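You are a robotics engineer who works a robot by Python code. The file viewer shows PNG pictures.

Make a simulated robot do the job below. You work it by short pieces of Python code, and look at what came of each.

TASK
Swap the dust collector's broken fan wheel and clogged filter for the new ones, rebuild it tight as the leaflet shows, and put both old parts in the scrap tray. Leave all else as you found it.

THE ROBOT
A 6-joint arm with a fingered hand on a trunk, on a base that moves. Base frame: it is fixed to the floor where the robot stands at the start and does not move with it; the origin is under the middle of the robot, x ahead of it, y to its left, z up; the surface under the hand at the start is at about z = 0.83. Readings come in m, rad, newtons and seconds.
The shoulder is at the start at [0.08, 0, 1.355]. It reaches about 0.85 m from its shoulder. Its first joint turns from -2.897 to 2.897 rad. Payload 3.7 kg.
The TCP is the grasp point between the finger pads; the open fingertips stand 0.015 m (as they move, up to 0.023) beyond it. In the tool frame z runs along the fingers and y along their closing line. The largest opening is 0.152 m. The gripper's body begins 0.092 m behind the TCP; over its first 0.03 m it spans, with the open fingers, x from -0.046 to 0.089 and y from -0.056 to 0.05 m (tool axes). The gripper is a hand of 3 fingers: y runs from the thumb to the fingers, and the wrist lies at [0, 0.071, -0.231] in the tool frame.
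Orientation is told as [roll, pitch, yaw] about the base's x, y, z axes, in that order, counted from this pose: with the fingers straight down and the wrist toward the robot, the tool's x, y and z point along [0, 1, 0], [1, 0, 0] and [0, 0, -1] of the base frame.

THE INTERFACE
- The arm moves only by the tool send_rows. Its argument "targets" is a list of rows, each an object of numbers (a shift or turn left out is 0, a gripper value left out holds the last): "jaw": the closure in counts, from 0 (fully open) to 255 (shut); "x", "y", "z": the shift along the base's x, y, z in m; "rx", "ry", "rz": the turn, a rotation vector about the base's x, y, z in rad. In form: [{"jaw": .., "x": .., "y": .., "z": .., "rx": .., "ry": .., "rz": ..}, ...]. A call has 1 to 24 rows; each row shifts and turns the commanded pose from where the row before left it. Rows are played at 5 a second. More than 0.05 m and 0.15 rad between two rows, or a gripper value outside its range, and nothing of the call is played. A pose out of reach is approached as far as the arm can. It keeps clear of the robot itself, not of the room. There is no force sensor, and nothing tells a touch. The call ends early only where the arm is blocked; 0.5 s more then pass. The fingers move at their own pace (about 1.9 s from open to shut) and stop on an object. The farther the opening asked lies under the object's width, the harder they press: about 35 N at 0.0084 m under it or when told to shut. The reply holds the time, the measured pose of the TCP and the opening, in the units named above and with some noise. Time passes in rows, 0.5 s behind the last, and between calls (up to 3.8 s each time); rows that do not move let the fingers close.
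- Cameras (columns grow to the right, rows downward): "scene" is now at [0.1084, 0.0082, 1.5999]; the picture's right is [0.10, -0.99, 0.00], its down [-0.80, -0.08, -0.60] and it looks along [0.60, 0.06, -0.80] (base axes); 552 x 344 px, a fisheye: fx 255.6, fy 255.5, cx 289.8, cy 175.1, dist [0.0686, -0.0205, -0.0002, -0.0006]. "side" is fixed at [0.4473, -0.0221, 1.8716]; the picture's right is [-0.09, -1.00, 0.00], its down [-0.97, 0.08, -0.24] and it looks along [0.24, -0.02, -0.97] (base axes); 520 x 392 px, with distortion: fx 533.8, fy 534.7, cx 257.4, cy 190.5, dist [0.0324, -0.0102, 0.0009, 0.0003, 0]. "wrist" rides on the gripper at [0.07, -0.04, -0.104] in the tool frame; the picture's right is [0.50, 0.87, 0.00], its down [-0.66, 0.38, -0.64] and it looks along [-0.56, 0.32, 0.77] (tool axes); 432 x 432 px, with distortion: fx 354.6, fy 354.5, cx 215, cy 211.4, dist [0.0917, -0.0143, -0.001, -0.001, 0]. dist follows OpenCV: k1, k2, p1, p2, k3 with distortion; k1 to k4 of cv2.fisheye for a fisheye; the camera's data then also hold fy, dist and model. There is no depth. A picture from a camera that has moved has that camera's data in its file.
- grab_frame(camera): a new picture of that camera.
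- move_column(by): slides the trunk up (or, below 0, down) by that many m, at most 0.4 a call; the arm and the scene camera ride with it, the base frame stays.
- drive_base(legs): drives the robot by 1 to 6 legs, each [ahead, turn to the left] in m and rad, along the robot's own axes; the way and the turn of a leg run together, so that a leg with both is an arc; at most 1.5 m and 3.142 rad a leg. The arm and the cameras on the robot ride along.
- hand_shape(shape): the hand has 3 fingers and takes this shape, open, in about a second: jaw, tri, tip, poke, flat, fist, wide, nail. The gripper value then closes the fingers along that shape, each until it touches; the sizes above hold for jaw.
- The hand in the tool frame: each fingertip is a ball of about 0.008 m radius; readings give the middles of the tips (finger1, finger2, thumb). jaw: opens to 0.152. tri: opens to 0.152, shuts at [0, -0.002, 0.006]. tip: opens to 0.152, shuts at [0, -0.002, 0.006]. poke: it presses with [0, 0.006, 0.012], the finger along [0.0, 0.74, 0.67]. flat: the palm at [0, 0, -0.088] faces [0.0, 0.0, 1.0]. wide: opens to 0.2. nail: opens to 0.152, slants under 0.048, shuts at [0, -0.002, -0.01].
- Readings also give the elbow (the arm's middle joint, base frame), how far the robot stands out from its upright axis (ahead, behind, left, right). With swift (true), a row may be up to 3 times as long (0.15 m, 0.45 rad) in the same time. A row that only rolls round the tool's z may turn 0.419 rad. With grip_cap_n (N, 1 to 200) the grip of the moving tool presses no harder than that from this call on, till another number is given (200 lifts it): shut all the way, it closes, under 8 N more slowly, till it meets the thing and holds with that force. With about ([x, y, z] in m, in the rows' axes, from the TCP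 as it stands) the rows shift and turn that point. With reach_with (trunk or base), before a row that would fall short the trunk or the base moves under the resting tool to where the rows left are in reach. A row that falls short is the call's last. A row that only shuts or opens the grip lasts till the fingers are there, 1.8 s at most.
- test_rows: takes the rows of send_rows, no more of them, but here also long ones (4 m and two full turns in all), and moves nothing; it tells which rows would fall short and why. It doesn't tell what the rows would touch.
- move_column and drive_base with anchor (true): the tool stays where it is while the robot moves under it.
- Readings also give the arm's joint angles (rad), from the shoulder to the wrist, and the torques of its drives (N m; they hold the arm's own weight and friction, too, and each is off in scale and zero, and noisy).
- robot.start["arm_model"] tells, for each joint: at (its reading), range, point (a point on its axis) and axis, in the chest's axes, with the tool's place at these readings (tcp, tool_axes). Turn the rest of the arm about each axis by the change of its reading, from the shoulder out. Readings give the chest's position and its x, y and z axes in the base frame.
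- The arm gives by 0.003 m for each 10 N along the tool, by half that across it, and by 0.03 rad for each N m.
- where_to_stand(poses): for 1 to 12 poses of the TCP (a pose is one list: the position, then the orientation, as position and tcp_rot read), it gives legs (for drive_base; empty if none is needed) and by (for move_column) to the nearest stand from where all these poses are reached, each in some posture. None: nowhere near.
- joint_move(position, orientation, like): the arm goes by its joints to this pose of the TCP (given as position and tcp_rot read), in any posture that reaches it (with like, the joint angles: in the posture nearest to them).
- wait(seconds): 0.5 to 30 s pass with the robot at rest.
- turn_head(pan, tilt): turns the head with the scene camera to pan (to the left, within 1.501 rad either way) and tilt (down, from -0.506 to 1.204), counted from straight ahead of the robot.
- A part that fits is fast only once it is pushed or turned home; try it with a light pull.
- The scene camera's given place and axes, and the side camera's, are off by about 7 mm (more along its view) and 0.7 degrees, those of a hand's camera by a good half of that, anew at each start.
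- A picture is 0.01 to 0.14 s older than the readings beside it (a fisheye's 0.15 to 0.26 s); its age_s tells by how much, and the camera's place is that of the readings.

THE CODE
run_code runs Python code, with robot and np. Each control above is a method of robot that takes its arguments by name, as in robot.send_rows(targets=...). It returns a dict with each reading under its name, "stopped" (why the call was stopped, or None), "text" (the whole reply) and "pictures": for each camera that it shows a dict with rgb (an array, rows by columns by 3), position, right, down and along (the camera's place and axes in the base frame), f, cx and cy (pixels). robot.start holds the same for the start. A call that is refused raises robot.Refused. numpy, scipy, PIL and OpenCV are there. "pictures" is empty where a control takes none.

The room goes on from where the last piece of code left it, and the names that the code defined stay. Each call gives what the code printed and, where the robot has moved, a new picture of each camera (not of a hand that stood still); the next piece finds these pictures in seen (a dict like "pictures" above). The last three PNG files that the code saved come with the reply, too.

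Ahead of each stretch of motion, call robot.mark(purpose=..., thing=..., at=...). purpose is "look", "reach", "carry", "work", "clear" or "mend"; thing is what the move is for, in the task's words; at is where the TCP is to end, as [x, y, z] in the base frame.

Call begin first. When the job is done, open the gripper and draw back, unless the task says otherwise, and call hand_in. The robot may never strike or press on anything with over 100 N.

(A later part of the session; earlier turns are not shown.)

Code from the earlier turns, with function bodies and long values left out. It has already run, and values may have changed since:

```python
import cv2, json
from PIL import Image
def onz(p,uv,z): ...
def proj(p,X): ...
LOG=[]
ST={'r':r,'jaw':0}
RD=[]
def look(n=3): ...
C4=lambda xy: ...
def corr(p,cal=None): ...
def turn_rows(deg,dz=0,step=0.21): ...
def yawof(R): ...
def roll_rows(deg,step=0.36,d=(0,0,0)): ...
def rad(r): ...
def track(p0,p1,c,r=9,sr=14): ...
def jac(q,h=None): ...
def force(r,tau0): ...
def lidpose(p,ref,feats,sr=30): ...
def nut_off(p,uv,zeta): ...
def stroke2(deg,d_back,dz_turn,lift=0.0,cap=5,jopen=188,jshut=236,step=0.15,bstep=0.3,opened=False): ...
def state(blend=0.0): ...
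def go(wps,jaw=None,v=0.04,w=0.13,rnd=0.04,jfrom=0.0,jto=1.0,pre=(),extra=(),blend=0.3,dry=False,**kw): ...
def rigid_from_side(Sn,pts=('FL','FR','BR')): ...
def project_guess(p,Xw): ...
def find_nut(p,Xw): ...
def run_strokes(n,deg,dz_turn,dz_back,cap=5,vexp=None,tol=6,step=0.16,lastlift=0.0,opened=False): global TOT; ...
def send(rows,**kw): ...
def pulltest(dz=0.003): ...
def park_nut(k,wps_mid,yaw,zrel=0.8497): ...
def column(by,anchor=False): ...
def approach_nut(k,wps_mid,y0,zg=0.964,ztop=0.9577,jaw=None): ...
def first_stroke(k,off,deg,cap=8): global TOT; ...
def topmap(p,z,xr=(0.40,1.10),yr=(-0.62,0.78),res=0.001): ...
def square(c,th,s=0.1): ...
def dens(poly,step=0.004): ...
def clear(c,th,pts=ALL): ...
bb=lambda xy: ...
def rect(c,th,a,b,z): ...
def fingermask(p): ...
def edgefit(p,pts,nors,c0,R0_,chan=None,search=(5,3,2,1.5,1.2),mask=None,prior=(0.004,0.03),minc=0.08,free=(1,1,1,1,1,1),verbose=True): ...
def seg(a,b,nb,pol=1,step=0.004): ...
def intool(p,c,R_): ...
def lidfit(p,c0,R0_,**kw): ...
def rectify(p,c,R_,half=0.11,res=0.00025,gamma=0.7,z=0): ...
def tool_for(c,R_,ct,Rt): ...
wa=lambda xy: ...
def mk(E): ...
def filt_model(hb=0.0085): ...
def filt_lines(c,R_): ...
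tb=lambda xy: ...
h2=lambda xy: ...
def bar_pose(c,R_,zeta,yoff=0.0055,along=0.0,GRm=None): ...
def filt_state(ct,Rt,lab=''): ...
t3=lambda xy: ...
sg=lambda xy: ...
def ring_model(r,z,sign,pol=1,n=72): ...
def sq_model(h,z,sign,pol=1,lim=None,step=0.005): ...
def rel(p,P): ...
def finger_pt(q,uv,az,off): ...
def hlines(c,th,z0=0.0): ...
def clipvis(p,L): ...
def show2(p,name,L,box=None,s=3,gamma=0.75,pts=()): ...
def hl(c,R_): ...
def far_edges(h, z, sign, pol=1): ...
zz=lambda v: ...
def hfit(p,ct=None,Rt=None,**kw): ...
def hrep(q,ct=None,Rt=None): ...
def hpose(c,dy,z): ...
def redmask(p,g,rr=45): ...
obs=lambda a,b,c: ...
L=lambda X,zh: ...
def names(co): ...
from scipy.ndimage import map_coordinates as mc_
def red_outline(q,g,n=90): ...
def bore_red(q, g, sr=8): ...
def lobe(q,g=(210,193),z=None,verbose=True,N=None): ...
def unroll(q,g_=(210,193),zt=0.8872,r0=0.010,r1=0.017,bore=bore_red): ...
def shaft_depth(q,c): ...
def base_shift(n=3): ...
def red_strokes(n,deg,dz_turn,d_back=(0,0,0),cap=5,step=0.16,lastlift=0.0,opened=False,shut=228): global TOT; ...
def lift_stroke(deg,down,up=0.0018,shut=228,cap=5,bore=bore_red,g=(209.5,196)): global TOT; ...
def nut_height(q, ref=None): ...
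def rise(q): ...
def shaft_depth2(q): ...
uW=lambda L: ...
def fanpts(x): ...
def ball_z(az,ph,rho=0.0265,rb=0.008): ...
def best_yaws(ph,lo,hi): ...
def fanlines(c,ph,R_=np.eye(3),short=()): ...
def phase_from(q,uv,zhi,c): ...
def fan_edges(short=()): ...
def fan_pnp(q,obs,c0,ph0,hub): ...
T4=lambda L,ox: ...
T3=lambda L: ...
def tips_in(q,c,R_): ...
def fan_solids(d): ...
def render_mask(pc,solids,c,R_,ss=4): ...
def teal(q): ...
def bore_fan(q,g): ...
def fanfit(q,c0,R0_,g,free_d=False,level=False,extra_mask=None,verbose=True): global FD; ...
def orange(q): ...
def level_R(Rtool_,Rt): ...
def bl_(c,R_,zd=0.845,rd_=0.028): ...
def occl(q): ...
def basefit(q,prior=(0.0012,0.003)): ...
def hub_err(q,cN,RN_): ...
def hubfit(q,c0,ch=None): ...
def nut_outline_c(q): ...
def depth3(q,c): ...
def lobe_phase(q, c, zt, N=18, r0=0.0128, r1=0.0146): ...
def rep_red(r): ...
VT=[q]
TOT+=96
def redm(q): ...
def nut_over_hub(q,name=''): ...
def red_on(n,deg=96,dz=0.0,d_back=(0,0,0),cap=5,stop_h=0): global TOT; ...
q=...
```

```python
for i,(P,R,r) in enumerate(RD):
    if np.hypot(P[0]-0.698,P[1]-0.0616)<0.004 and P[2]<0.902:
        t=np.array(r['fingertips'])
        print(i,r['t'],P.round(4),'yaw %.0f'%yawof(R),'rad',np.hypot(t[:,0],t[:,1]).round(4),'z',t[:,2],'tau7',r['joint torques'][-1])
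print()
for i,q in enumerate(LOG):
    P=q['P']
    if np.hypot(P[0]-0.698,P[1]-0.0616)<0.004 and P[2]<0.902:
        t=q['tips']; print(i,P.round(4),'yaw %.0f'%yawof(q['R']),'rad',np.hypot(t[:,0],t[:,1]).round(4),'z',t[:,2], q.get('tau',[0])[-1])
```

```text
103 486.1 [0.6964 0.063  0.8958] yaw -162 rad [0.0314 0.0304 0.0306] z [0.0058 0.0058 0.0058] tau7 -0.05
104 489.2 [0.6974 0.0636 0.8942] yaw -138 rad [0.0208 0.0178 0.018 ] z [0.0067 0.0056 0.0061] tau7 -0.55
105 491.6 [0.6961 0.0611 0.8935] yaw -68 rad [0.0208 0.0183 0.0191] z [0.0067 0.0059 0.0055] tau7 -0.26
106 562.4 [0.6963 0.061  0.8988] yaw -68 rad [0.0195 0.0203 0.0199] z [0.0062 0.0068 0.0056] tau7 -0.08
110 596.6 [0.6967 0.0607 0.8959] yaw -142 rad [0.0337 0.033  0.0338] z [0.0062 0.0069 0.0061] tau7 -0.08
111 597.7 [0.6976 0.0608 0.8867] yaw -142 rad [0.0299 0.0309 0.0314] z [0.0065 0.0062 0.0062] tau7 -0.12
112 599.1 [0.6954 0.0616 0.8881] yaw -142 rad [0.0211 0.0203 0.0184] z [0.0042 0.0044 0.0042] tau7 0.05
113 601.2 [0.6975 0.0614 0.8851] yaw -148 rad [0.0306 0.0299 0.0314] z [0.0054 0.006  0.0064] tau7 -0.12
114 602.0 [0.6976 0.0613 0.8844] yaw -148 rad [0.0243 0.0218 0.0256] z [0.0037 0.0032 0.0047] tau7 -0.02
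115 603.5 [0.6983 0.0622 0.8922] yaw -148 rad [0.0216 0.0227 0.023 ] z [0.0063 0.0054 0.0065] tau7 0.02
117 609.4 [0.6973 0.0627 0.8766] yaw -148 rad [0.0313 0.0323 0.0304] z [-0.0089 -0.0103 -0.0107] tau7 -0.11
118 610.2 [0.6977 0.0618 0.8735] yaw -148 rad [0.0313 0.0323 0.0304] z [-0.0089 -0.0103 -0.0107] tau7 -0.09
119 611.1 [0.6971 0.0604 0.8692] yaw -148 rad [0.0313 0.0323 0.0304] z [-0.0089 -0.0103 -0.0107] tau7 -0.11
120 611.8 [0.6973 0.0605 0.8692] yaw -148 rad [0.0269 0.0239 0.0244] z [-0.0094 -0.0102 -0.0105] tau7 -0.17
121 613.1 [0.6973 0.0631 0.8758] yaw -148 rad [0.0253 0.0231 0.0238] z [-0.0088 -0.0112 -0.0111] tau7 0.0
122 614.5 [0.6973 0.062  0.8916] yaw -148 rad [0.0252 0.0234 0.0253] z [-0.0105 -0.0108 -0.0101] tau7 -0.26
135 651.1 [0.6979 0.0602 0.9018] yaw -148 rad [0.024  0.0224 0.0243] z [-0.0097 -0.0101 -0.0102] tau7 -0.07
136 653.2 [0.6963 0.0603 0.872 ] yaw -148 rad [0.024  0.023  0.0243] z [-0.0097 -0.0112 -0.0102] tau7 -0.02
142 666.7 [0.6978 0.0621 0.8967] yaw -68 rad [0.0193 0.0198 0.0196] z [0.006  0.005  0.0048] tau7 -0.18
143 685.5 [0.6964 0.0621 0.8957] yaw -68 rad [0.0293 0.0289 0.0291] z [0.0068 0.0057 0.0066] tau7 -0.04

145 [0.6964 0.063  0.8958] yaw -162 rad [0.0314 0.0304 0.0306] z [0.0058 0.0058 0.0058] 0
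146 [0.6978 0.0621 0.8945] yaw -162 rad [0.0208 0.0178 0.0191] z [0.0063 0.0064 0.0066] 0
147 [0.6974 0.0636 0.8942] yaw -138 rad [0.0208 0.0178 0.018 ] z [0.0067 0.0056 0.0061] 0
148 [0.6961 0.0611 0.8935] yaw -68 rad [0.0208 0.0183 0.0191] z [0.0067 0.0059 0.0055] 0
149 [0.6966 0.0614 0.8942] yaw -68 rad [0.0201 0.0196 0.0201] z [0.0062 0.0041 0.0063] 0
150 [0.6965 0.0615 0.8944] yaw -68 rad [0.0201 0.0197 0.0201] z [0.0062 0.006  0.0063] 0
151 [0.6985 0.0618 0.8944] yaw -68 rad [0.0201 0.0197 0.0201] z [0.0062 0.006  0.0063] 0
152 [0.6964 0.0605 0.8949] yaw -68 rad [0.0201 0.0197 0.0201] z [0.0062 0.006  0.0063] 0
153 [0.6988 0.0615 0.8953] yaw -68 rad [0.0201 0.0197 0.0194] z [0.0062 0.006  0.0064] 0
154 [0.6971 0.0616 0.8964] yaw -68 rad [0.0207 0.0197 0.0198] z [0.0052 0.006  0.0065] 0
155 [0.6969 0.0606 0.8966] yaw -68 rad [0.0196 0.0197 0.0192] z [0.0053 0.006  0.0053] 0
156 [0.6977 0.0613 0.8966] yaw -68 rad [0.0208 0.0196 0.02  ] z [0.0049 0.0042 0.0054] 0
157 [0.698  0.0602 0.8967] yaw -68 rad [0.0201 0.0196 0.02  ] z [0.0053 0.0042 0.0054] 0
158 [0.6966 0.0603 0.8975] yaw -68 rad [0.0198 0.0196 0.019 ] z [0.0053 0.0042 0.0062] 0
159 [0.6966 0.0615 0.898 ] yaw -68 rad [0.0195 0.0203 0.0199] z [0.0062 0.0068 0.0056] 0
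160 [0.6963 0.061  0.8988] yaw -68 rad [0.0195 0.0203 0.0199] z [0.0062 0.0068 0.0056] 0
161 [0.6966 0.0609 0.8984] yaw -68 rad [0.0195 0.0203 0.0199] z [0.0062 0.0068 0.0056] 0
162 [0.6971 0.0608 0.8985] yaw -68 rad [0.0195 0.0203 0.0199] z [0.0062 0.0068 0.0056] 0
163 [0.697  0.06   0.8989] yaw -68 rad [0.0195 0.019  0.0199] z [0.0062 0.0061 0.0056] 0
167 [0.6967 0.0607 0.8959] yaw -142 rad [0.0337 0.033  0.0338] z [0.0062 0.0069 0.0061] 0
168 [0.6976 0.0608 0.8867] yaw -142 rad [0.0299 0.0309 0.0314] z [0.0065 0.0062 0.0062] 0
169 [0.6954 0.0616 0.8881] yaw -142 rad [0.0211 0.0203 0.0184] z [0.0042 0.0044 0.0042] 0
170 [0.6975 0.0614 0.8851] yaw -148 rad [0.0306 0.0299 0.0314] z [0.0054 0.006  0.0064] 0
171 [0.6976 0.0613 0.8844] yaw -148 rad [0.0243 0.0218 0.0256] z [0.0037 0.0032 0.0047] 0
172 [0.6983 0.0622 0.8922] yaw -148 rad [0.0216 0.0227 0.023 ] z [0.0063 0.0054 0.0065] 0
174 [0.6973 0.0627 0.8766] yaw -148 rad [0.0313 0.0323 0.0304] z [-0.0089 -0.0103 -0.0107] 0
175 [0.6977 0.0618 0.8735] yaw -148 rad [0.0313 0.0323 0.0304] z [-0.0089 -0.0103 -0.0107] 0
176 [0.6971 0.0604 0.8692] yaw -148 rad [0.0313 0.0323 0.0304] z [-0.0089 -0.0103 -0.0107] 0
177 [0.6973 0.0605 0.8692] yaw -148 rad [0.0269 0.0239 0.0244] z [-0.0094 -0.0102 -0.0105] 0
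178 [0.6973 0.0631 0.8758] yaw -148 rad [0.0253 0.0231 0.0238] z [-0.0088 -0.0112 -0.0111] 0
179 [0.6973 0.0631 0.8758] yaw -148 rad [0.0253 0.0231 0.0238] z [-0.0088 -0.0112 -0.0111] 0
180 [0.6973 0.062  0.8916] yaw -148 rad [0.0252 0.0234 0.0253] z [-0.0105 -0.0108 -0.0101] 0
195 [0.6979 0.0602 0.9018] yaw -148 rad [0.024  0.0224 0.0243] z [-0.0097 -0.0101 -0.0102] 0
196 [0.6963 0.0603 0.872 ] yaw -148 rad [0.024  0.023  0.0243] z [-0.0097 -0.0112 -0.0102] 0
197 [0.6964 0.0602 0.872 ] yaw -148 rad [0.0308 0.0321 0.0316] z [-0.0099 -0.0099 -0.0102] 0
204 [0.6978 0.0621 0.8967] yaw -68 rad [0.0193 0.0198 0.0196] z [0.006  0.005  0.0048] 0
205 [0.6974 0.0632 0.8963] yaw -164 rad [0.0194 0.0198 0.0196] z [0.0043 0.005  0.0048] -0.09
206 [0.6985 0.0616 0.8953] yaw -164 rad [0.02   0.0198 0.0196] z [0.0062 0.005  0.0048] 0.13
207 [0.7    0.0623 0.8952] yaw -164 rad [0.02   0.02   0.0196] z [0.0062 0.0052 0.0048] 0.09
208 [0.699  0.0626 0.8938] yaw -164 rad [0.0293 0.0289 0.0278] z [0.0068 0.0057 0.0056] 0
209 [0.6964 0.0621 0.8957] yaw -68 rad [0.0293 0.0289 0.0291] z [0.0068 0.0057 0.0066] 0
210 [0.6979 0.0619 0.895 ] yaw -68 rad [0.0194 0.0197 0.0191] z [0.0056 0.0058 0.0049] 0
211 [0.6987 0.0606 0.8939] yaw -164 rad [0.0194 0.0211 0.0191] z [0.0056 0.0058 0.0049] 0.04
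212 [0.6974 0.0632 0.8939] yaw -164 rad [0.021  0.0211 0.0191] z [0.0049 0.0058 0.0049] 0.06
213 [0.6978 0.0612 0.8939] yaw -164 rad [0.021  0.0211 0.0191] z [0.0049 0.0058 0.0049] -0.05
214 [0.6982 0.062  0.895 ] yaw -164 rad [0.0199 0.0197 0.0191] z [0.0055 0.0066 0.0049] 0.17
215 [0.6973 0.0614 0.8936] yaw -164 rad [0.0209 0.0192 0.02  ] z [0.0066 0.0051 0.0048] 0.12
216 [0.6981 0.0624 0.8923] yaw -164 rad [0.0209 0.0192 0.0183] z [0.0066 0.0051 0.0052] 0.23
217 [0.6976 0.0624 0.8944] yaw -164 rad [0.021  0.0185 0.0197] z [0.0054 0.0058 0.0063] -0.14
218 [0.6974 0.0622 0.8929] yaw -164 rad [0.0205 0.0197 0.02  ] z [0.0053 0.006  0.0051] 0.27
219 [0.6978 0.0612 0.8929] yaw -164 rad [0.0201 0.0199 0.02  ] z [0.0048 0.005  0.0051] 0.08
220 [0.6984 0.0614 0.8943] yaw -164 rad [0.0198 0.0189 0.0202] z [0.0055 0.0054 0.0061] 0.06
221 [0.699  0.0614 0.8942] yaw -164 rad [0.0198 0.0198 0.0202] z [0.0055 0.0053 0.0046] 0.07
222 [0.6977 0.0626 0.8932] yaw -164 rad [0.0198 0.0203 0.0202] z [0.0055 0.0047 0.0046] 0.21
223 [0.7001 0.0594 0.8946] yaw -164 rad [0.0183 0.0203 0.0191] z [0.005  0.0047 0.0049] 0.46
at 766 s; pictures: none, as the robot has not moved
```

```python
rows=[dict(jaw=186)]+roll_rows(50,0.3,d=(0.0003,0,-0.002))+[dict(z=0.0),dict(jaw=228)]
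r=send(rows,grip_cap_n=10); qa,sd,bad=rep_red(r); VT.append(qa)
if not bad:
    r=send(turn_rows(-12,0,0.08),grip_cap_n=10); TOT+=12; qb,sd,bad=rep_red(r); VT.append(qb)
    print(yawof(qa['R']),yawof(qb['R']))
    nut_over_hub(qb)
    Image.fromarray(np.vstack([unroll(q,(209,195),zt=0.8885) for q in (qa,qb)])).save('u.png')
    Image.fromarray(np.hstack([show2(q,None,[],(160,145,260,245),7,0.7) for q in (qa,qb)])).save('w.png')
```

```text
TOT 1536 t 769.7 z 0.8917 nut [210.5 199.4] depth 9.2 lobe 1.1 rad [0.0205 0.0179 0.0191] err [-0.   1.4  0.1] tau [-0.24, 9.25, 0.26, 4.93, 0.55, 0.34, 0.01] base (array([-0.04, -0.03]), array([-0.02, -0.01]))
TOT 1548 t 771.0 z 0.8917 nut [208.6 200.2] depth 9.7 lobe 0.7 rad [0.0196 0.0179 0.0191] err [ 0.2 -0.1 -0.3] tau [-1.0, 8.64, 0.15, 4.17, 0.96, 0.16, 0.33] base (array([-0.03, -0.01]), array([-0.02,  0.02]))
-114.06237795150139 -125.93355743387981
 yaw -126 fan [0.6969 0.0615 0.8715] nut top over hub mm 15.91 side mm -0.40
at 771 s; pictures: scene, wrist, side, u.png, w.png
```

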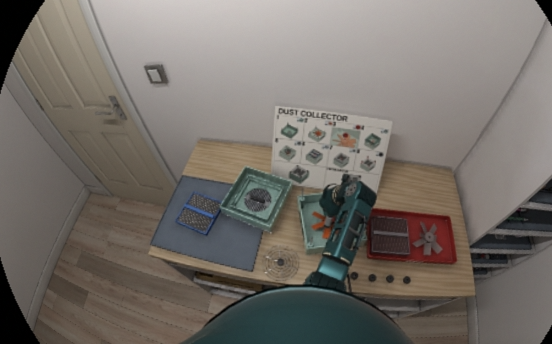

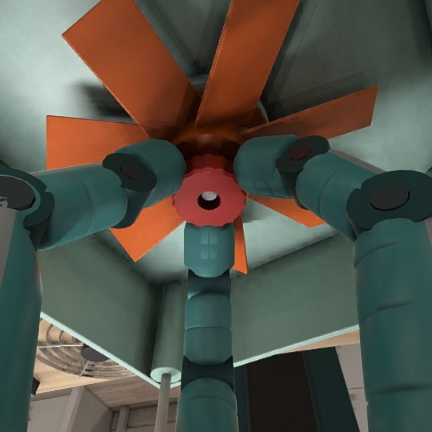

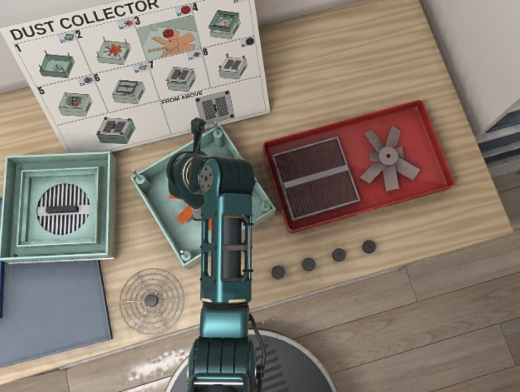

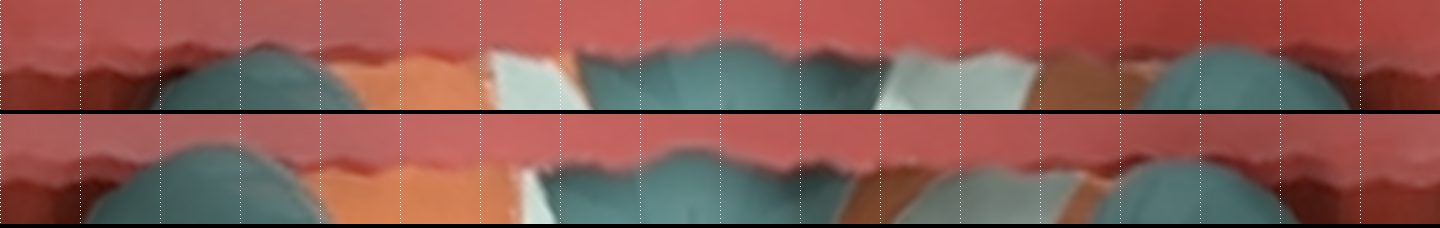

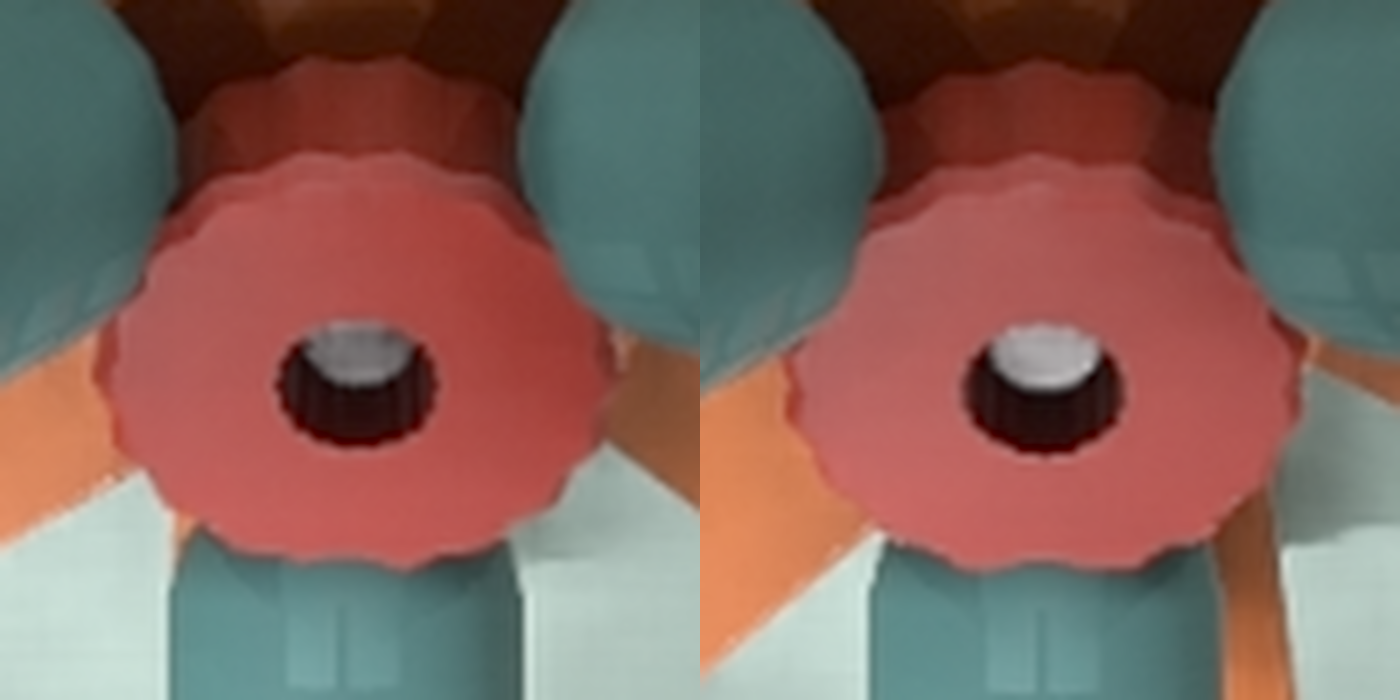

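```python
r=send([dict(z=-0.001),dict(z=0.0)]+turn_rows(-12,0,0.07),grip_cap_n=17); TOT+=12; qc,sd,bad=rep_red(r); VT.append(qc)
print(yawof(qc['R']))
Image.fromarray(np.vstack([unroll(q,(209,198),zt=0.8885) for q in (qa,qb,qc)])).save('u.png')
Image.fromarray(np.hstack([show2(q,None,[],(160,145,260,245),7,0.7) for q in (qb,qc)])).save('w.png')
```

```text
TOT 1560 t 772.7 z 0.8907 nut [207.9 200.4] depth 9.45 lobe 0.1 rad [0.0196 0.0179 0.0191] err [-0.2 -0.5  0.9] tau [-1.55, 7.87, -0.27, 4.28, 0.81, 0.53, 0.39] base (array([-0.03, -0.01]), array([-0.05,  0.02]))
-137.96023042614914
at 773 s; pictures: scene, wrist, side, u.png, w.png
```

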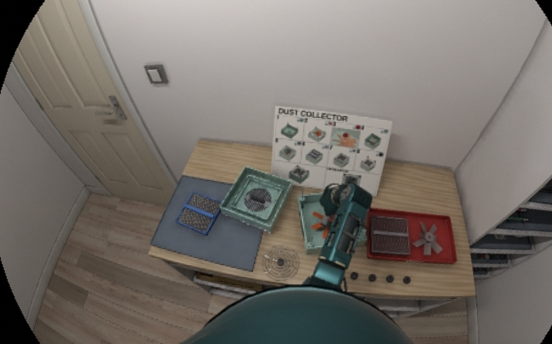

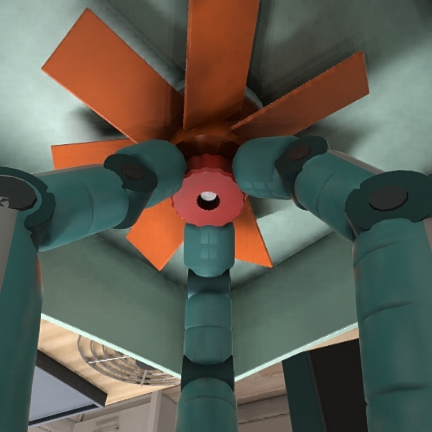

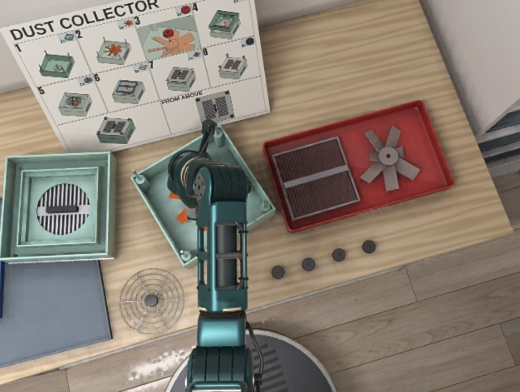

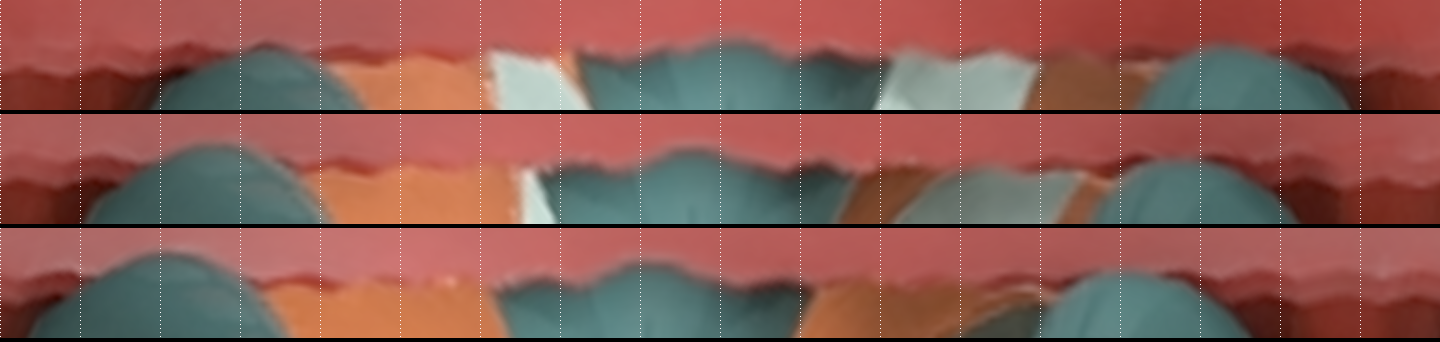

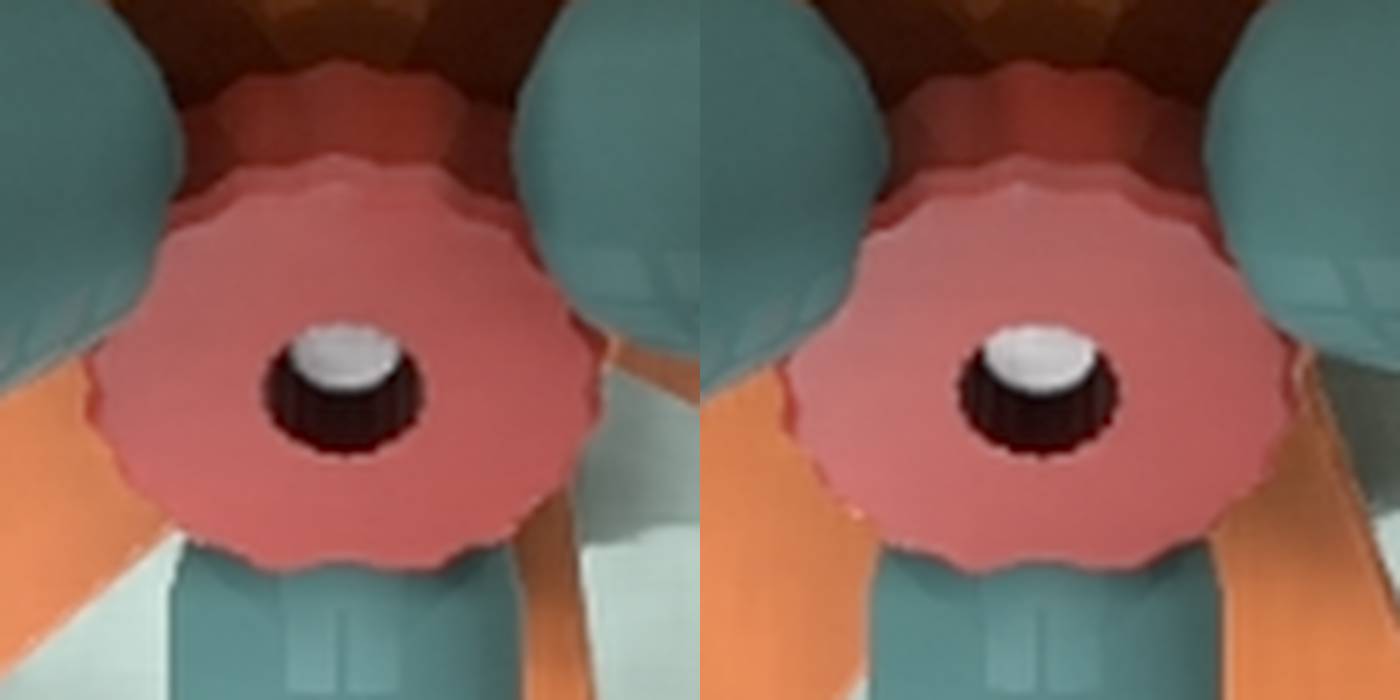

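```python
Q=[qc]
for i in range(2):
    r=send(turn_rows(-14,0,0.08),grip_cap_n=17); TOT+=14; q,sd,bad=rep_red(r); VT.append(q); Q.append(q)
    print(yawof(q['R']))
    if bad or r['joint torques'][-1]>0.6: break
Image.fromarray(np.vstack([unroll(q,(209,198),zt=0.8885) for q in Q])).save('u.png')
Image.fromarray(np.hstack([show2(q,None,[],(160,145,260,245),5,0.7) for q in Q])).save('w.png')
```

```text
TOT 1574 t 774.2 z 0.8907 nut [209.  196.5] depth 9.7 lobe 1.3 rad [0.0196 0.0173 0.0191] err [-1.5  1.2  0.7] tau [0.82, 9.47, -0.54, 5.3, 0.17, 1.07, 0.14] base (array([-0.03, -0.01]), array([-0.03,  0.03]))
-151.62754428976805
TOT 1588 t 775.7 z 0.8907 nut [213.  197.7] depth 12.95 lobe 3.9 rad [0.0203 0.0182 0.0178] err [0.5 1.8 1. ] tau [1.41, 8.66, -0.43, 4.26, -0.59, 0.64, 0.15] base (array([-0.04, -0.01]), array([-0.03,  0.05]))
-165.34761359555048
Traceback (most recent call last):
  File "code185", line 6, in <module>
    Image.fromarray(np.vstack([unroll(q,(209,198),zt=0.8885) for q in Q])).save('u.png')
                               ~~~~~~^^^^^^^^^^^^^^^^^^^^^^^
  File "code118", line 2, in unroll
    c,_=bore(q,g_); pc=corr(q); Xc=onz(pc,c,zt); A=np.linspace(0,2*np.pi,1440,endpoint=False); rr=np.linspace(r0,r1,110)
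        ~~~~^^^^^^
  File "code114", line 17, in bore_red
    E=np.array(E); s=least_squares(lambda x:(np.hypot((E[:,0]-x[0])/x[2],(E[:,1]-x[1])/x[3])-1)*10,[c[0],c[1],10,9],loss='soft_l1',f_scale=0.3); c=s.x[:2]
                     ~~~~~~~~~~~~~^^^^^^^^^^^^^^^^^^^^^^^^^^^^^^^^^^^^^^^^^^^^^^^^^^^^^^^^^^^^^^^^^^^^^^^^^^^^^^^^^^^^^^^^^^^^^^^^^^^^^^^^^^^^^
  File "code114", line 17, in <lambda>
    E=np.array(E); s=least_squares(lambda x:(np.hypot((E[:,0]-x[0])/x[2],(E[:,1]-x[1])/x[3])-1)*10,[c[0],c[1],10,9],loss='soft_l1',f_scale=0.3); c=s.x[:2]
                                                       ~^^^^^
IndexError: too many indices for array: array is 1-dimensional, but 2 were indexed
at 776 s; pictures: scene, wrist, side
```

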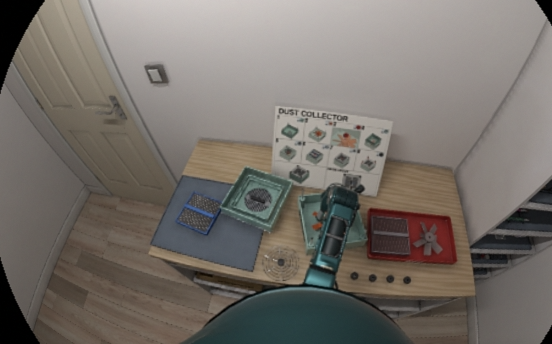

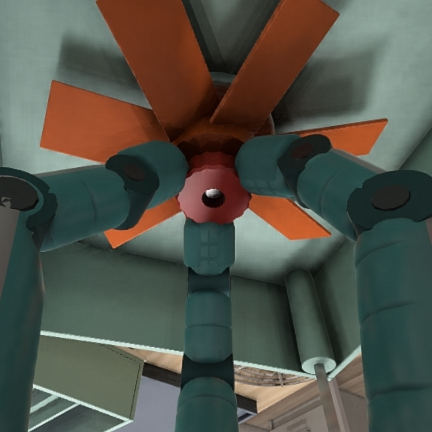

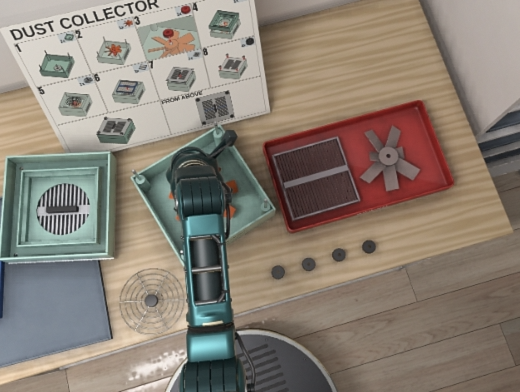

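```python
Q=[qa,qb]+Q
G_=[(210.5,199.4),(208.6,200.2),(207.9,200.4),(209,196.5),(213,197.7)]
def bfix(q,g): return np.array(g),None
Image.fromarray(np.vstack([unroll(q,g,zt=0.8885,bore=bfix) for q,g in zip(Q,G_)])).save('u.png')
Image.fromarray(np.hstack([show2(q,None,[],(160,145,260,245),5,0.7) for q in Q[2:]])).save('w.png')
for q in Q: print(q['tau'],yawof(q['R']))
```

```text
[-0.24  9.25  0.26  4.93  0.55  0.34  0.01] -114.06237795150139
[-1.    8.64  0.15  4.17  0.96  0.16  0.33] -125.93355743387981
[-1.55  7.87 -0.27  4.28  0.81  0.53  0.39] -137.96023042614914
[ 0.82  9.47 -0.54  5.3   0.17  1.07  0.14] -151.62754428976805
[ 1.41  8.66 -0.43  4.26 -0.59  0.64  0.15] -165.34761359555048
at 776 s; pictures: u.png, w.png
```

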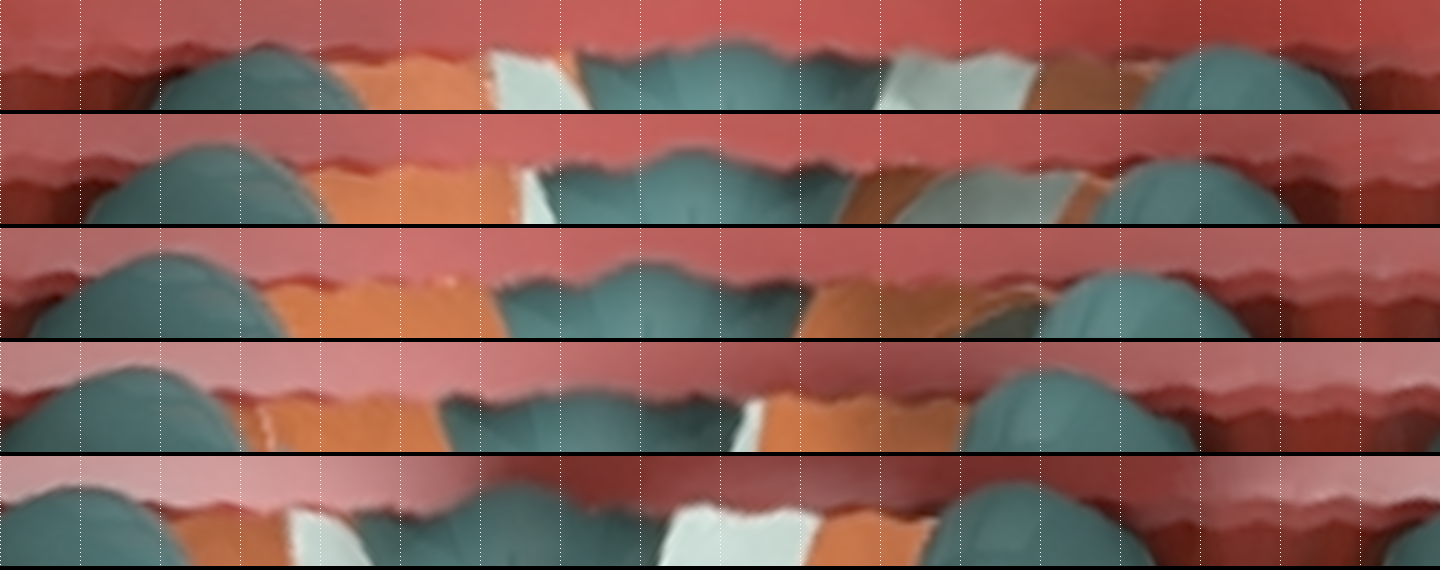

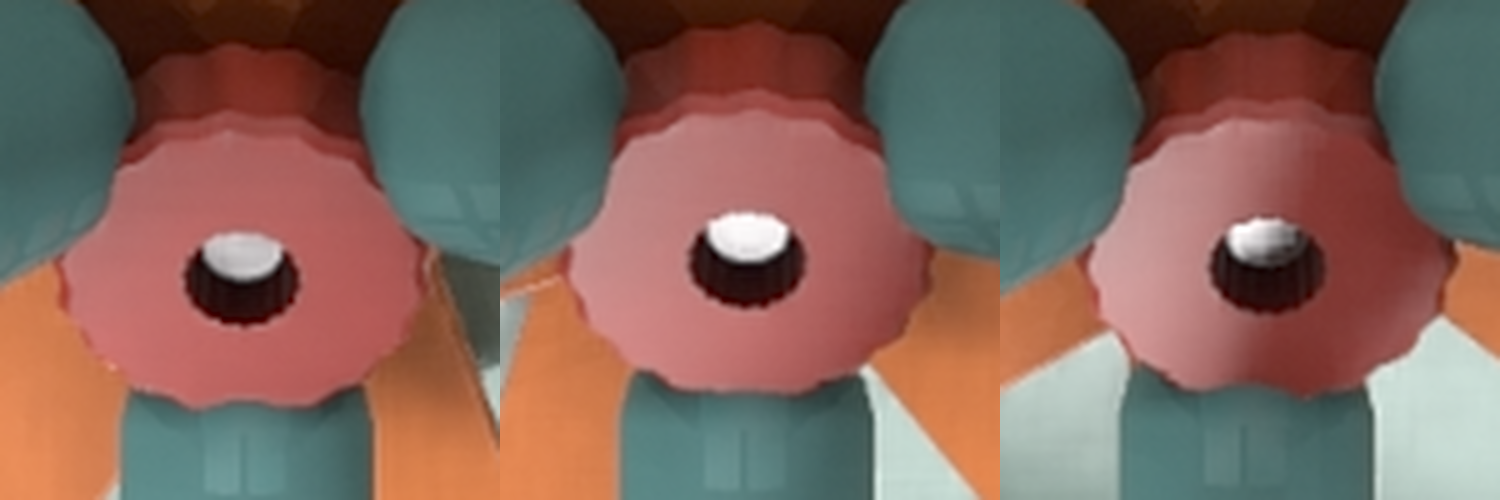

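```python
def lobefit(q,g,zt=None,rr=(0.0112,0.0136),N=18,top=True,verbose=False):
    pc=corr(q); zt=zt or 0.8885
    Xc=onz(pc,np.array(g,float),zt)
    psi=yawof(q['R']); cam=psi+120
    A=np.radians(np.arange(0,360,0.5)); rs=np.arange(0.009,0.016,0.00005)
    P_=Xc+np.stack([np.outer(rs,np.cos(A)),np.outer(rs,np.sin(A)),np.zeros((len(rs),len(A)))],-1); u=proj(pc,P_.reshape(-1,3)).astype(np.float32)
    im=cv2.remap(q['fl'].astype(np.float32),u[:,0].reshape(len(rs),-1),u[:,1].reshape(len(rs),-1),cv2.INTER_CUBIC)
    im=cv2.GaussianBlur(im,(0,0),2.0); g_=np.linalg.norm(np.gradient(im,axis=0),axis=-1)
    d=lambda a:(np.degrees(A)-a+180)%360-180
    out=[]
    for nm,m in (('near',np.abs(d(cam))<32),('far',(np.abs(d(cam+180))<95))):
        best=[]
        for ph in np.arange(0,20,0.5):
            b=0
            for r0 in np.arange(0.0112,0.0135,0.0001):
                for dx in np.arange(-0.0006,0.00061,0.0002):
                  for dy in ([0] if nm=='near' else [-0.0006,-0.0003,0,0.0003,0.0006]):
                    rel=np.radians(d(cam))[m]
                    r=r0+dx*np.sin(rel)+dy*np.cos(rel)+0.00045*(0.5-np.abs(np.sin(N/2*(A[m]-np.radians(ph))))*1.0)
                    s=mc_(g_,[(r-rs[0])/0.00005,np.where(m)[0]],order=1).mean(); b=max(b,s)
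            best.append(b)
        best=np.array(best); z=(best*np.exp(1j*2*np.pi*np.arange(len(best))/len(best))).sum(); out.append((round(float(np.degrees(np.angle(z))%360/18),1),round(float(np.ptp(best)/best.mean()),2)))
    return out
for q,g in zip(Q,G_): print('%.1f'%yawof(q['R']),lobefit(q,g))
```

```text
-114.1 [(16.5, 0.25), (16.7, 0.14)]
-125.9 [(14.6, 0.57), (14.4, 0.18)]
-138.0 [(4.9, 0.52), (4.7, 0.24)]
-151.6 [(5.4, 0.52), (5.8, 0.34)]
-165.3 [(5.0, 0.44), (6.2, 0.23)]
at 776 s; pictures: none, as the robot has not moved
```

```python
for i in (145,146,147,148,149):
    q=LOG[i]
    try:
        c,_=bore_red(q,(209.5,197)); print(i,'%.1f'%yawof(q['R']),c.round(1),lobefit(q,c),depth3(q,c))
    except Exception as e: print(i,e)
for q in VT[-8:-5]:
    c,_=bore_red(q,(209.5,197)); print('%.1f'%yawof(q['R']),c.round(1),lobefit(q,c),depth3(q,c))
Image.fromarray(np.hstack([show2(q,None,[],(160,145,260,245),5,0.7) for q in (LOG[145],LOG[146],LOG[147])])).save('w.png')
```

```text
145 -162.3 [209.2 191.8] [(12.5, 0.52), (13.0, 0.33)] 9.35
146 -162.3 [211.  194.1] [(12.0, 0.54), (13.0, 0.38)] 9.15
147 -138.4 [212.2 193.2] [(14.9, 0.46), (15.7, 0.15)] 9.25
148 -68.2 [211.7 194.2] [(8.5, 0.54), (7.7, 0.12)] 9.8
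149 -68.0 [209.6 196.7] [(1.5, 0.36), (2.1, 0.13)] 10.8
-164.3 [209.8 197.2] [(2.8, 0.45), (3.3, 0.32)] 10.85
-164.2 [209.8 196.4] [(9.3, 0.44), (10.9, 0.33)] 10.15
-164.3 [207.5 197.7] [(16.1, 0.59), (17.2, 0.25)] 9.6
at 776 s; pictures: w.png
```

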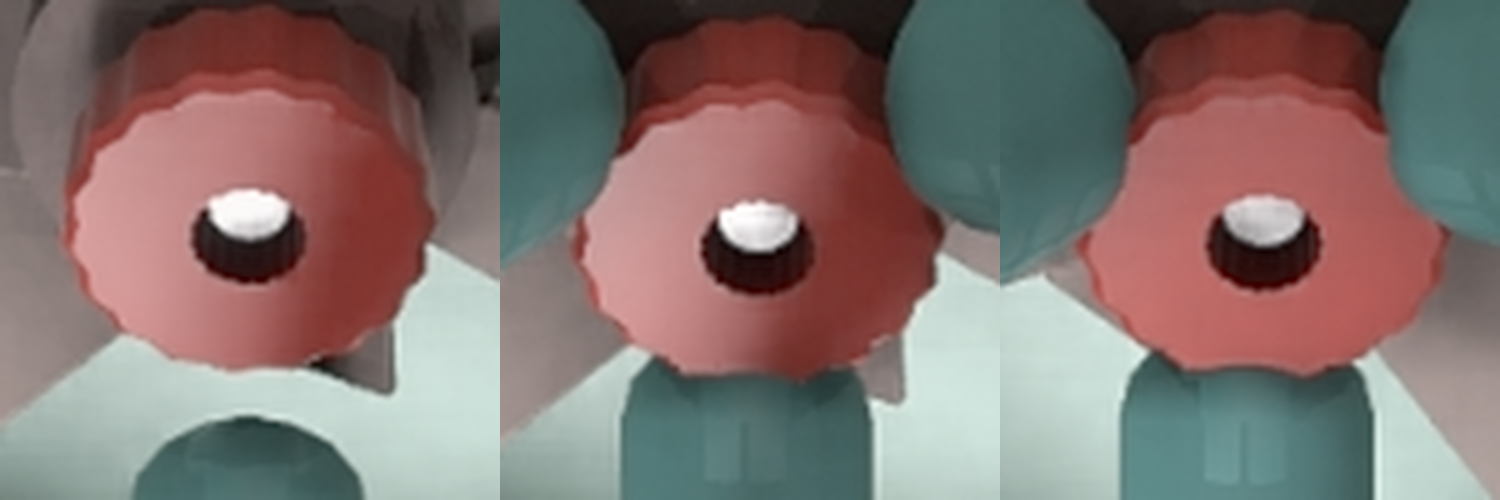

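```python
rows=[dict(jaw=190)]+roll_rows(45,0.3,d=(0.0002,-0.0006,-0.0018))+[dict(z=0.0),dict(jaw=232)]
r=send(rows,grip_cap_n=24); q,sd,bad=rep_red(r); VT.append(q); Q=[q]
c,_=bore_red(q,(209.5,195)); print('   yaw %.1f'%yawof(q['R']),lobefit(q,c))
if not r['stopped']:
    r=send(turn_rows(-8,0,0.06),grip_cap_n=24); TOT+=8; q,sd,bad=rep_red(r); VT.append(q); Q.append(q)
    c,_=bore_red(q,(209.5,195)); print('   yaw %.1f'%yawof(q['R']),lobefit(q,c))
Image.fromarray(np.hstack([show2(q,None,[],(160,145,260,245),6,0.7) for q in Q])).save('w.png')
```

```text
Traceback (most recent call last):
  File "code189", line 2, in <module>
    r=send(rows,grip_cap_n=24); q,sd,bad=rep_red(r); VT.append(q); Q=[q]
                                         ~~~~~~~^^^
  File "code172", line 15, in rep_red
    q=look(3); c,s=bore_red(q,(209.5,197)); e=((q['P']+np.array(r['position']))/2-CMD['p'])*1000; bs=base_shift(); q['tau']=np.array(r['joint torques'])
                   ~~~~~~~~^^^^^^^^^^^^^^^
  File "code114", line 17, in bore_red
    E=np.array(E); s=least_squares(lambda x:(np.hypot((E[:,0]-x[0])/x[2],(E[:,1]-x[1])/x[3])-1)*10,[c[0],c[1],10,9],loss='soft_l1',f_scale=0.3); c=s.x[:2]
                     ~~~~~~~~~~~~~^^^^^^^^^^^^^^^^^^^^^^^^^^^^^^^^^^^^^^^^^^^^^^^^^^^^^^^^^^^^^^^^^^^^^^^^^^^^^^^^^^^^^^^^^^^^^^^^^^^^^^^^^^^^^
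  File "code114", line 17, in <lambda>
    E=np.array(E); s=least_squares(lambda x:(np.hypot((E[:,0]-x[0])/x[2],(E[:,1]-x[1])/x[3])-1)*10,[c[0],c[1],10,9],loss='soft_l1',f_scale=0.3); c=s.x[:2]
                                                       ~^^^^^
IndexError: too many indices for array: array is 1-dimensional, but 2 were indexed
at 779 s; pictures: scene, wrist, side
```

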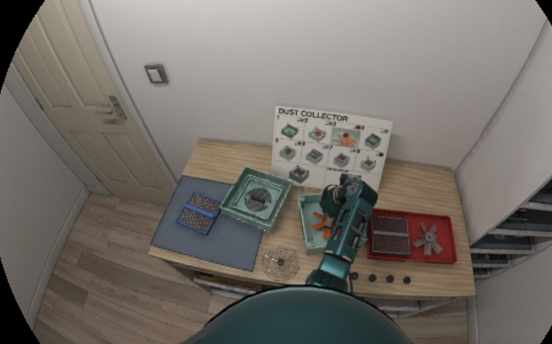

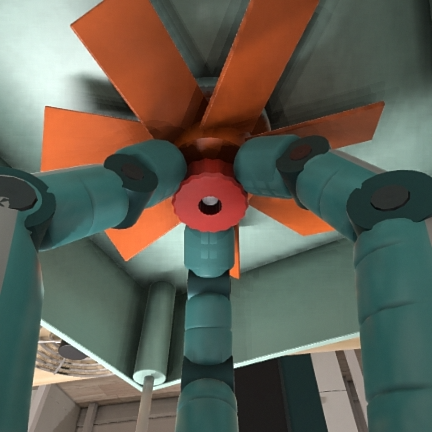

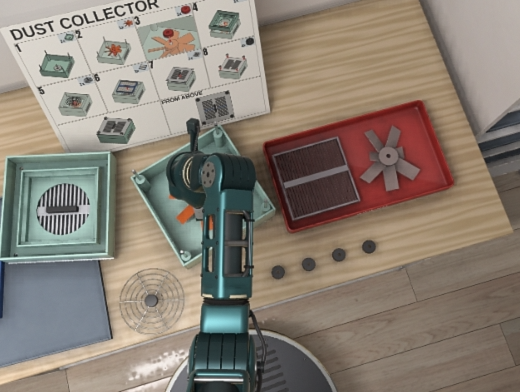

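```python
def rep2(r,g):
    q=look(3); q['tau']=np.array(r['joint torques'])
    try: c,_=bore_red(q,g)
    except Exception: c=np.array(g,float)
    print('t',r['t'],'yaw %.1f'%yawof(q['R']),'P',q['P'].round(4),'nut',c.round(1),'lobe',lobefit(q,c),'rad',rad(r),'tau',r['joint torques'],'base',base_shift())
    VT.append(q); return q,c
q,c=rep2(ST['r'],(210,205)); Q=[q]
r=send(turn_rows(-8,0,0.06),grip_cap_n=24); TOT+=8; q,c=rep2(r,c); Q.append(q)
Image.fromarray(np.hstack([show2(q,None,[],(160,150,260,250),6,0.7) for q in Q])).save('w.png')
```

```text
t 779.0 yaw -121.3 P [0.6992 0.0627 0.8894] nut [209.7 205.1] lobe [(6.2, 0.43), (5.1, 0.15)] rad (array([0.019 , 0.0197, 0.0192]), array([0.0051, 0.0058, 0.0052])) tau [-0.03, 10.35, 0.16, 4.09, 0.27, 0.34, -0.1] base (array([-0.04, -0.01]), array([-0.02,  0.02]))
t 780.1 yaw -128.9 P [0.6981 0.0629 0.889 ] nut [210.3 205. ] lobe [(5.0, 0.51), (4.0, 0.15)] rad (array([0.019 , 0.0197, 0.018 ]), array([0.0051, 0.0058, 0.0049])) tau [0.55, 7.83, -0.09, 4.67, 0.32, 0.25, 0.16] base (array([-0.04, -0.01]), array([-0.03,  0.01]))
at 780 s; pictures: scene, wrist, side, w.png
```

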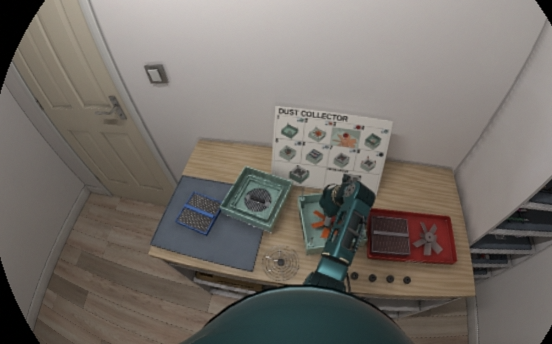

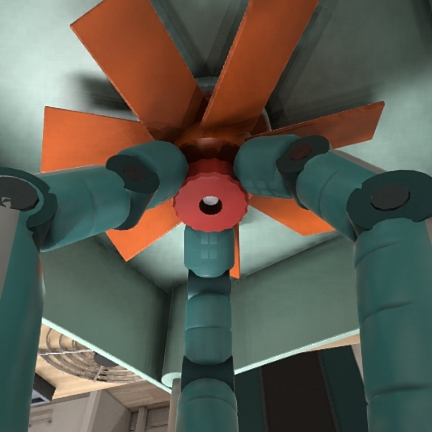

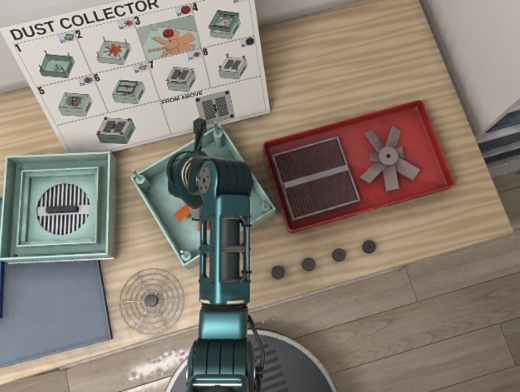

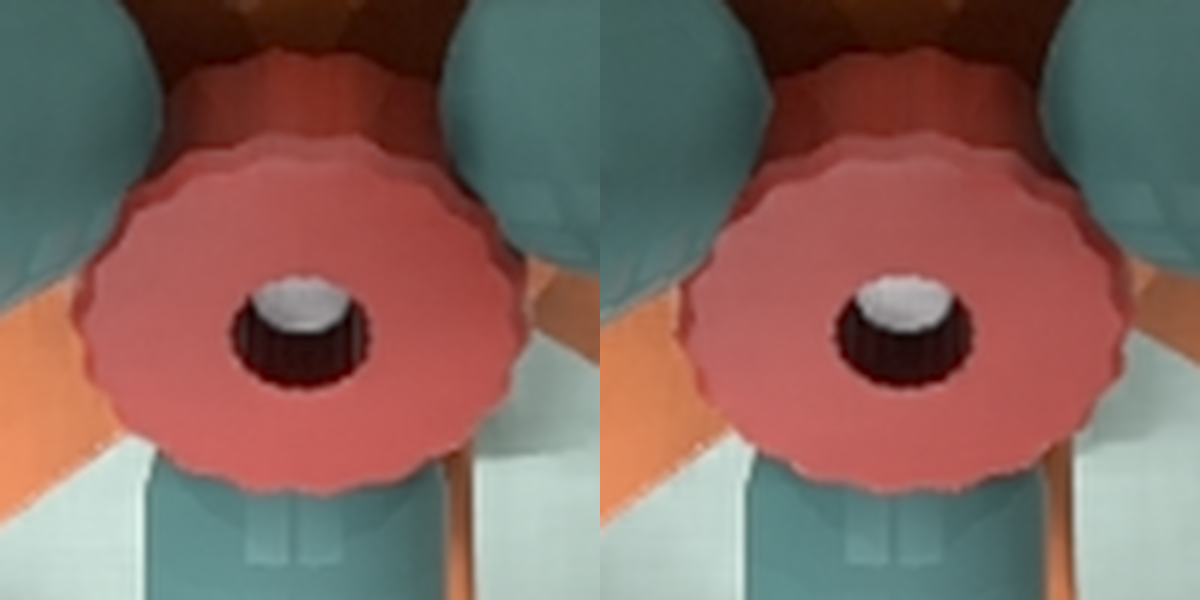

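```python
r=send(turn_rows(-13,0.001,0.08),grip_cap_n=24); TOT+=13; q,c=rep2(r,c); Q.append(q); print(r['finger_gap'])
Image.fromarray(np.hstack([show2(q,None,[],(160,150,260,250),5,0.7) for q in Q])).save('w.png')
```

```text
t 781.2 yaw -141.9 P [0.6986 0.0616 0.8886] nut [210.1 204.3] lobe [(4.8, 0.42), (6.2, 0.28)] rad (array([0.019 , 0.0197, 0.018 ]), array([0.0051, 0.0058, 0.0049])) tau [0.76, 8.44, -0.2, 4.69, 0.0, 0.1, 0.24] base (array([-0.03, -0.  ]), array([-0.04,  0.03]))
0.0258
at 781 s; pictures: scene, wrist, side, w.png
```

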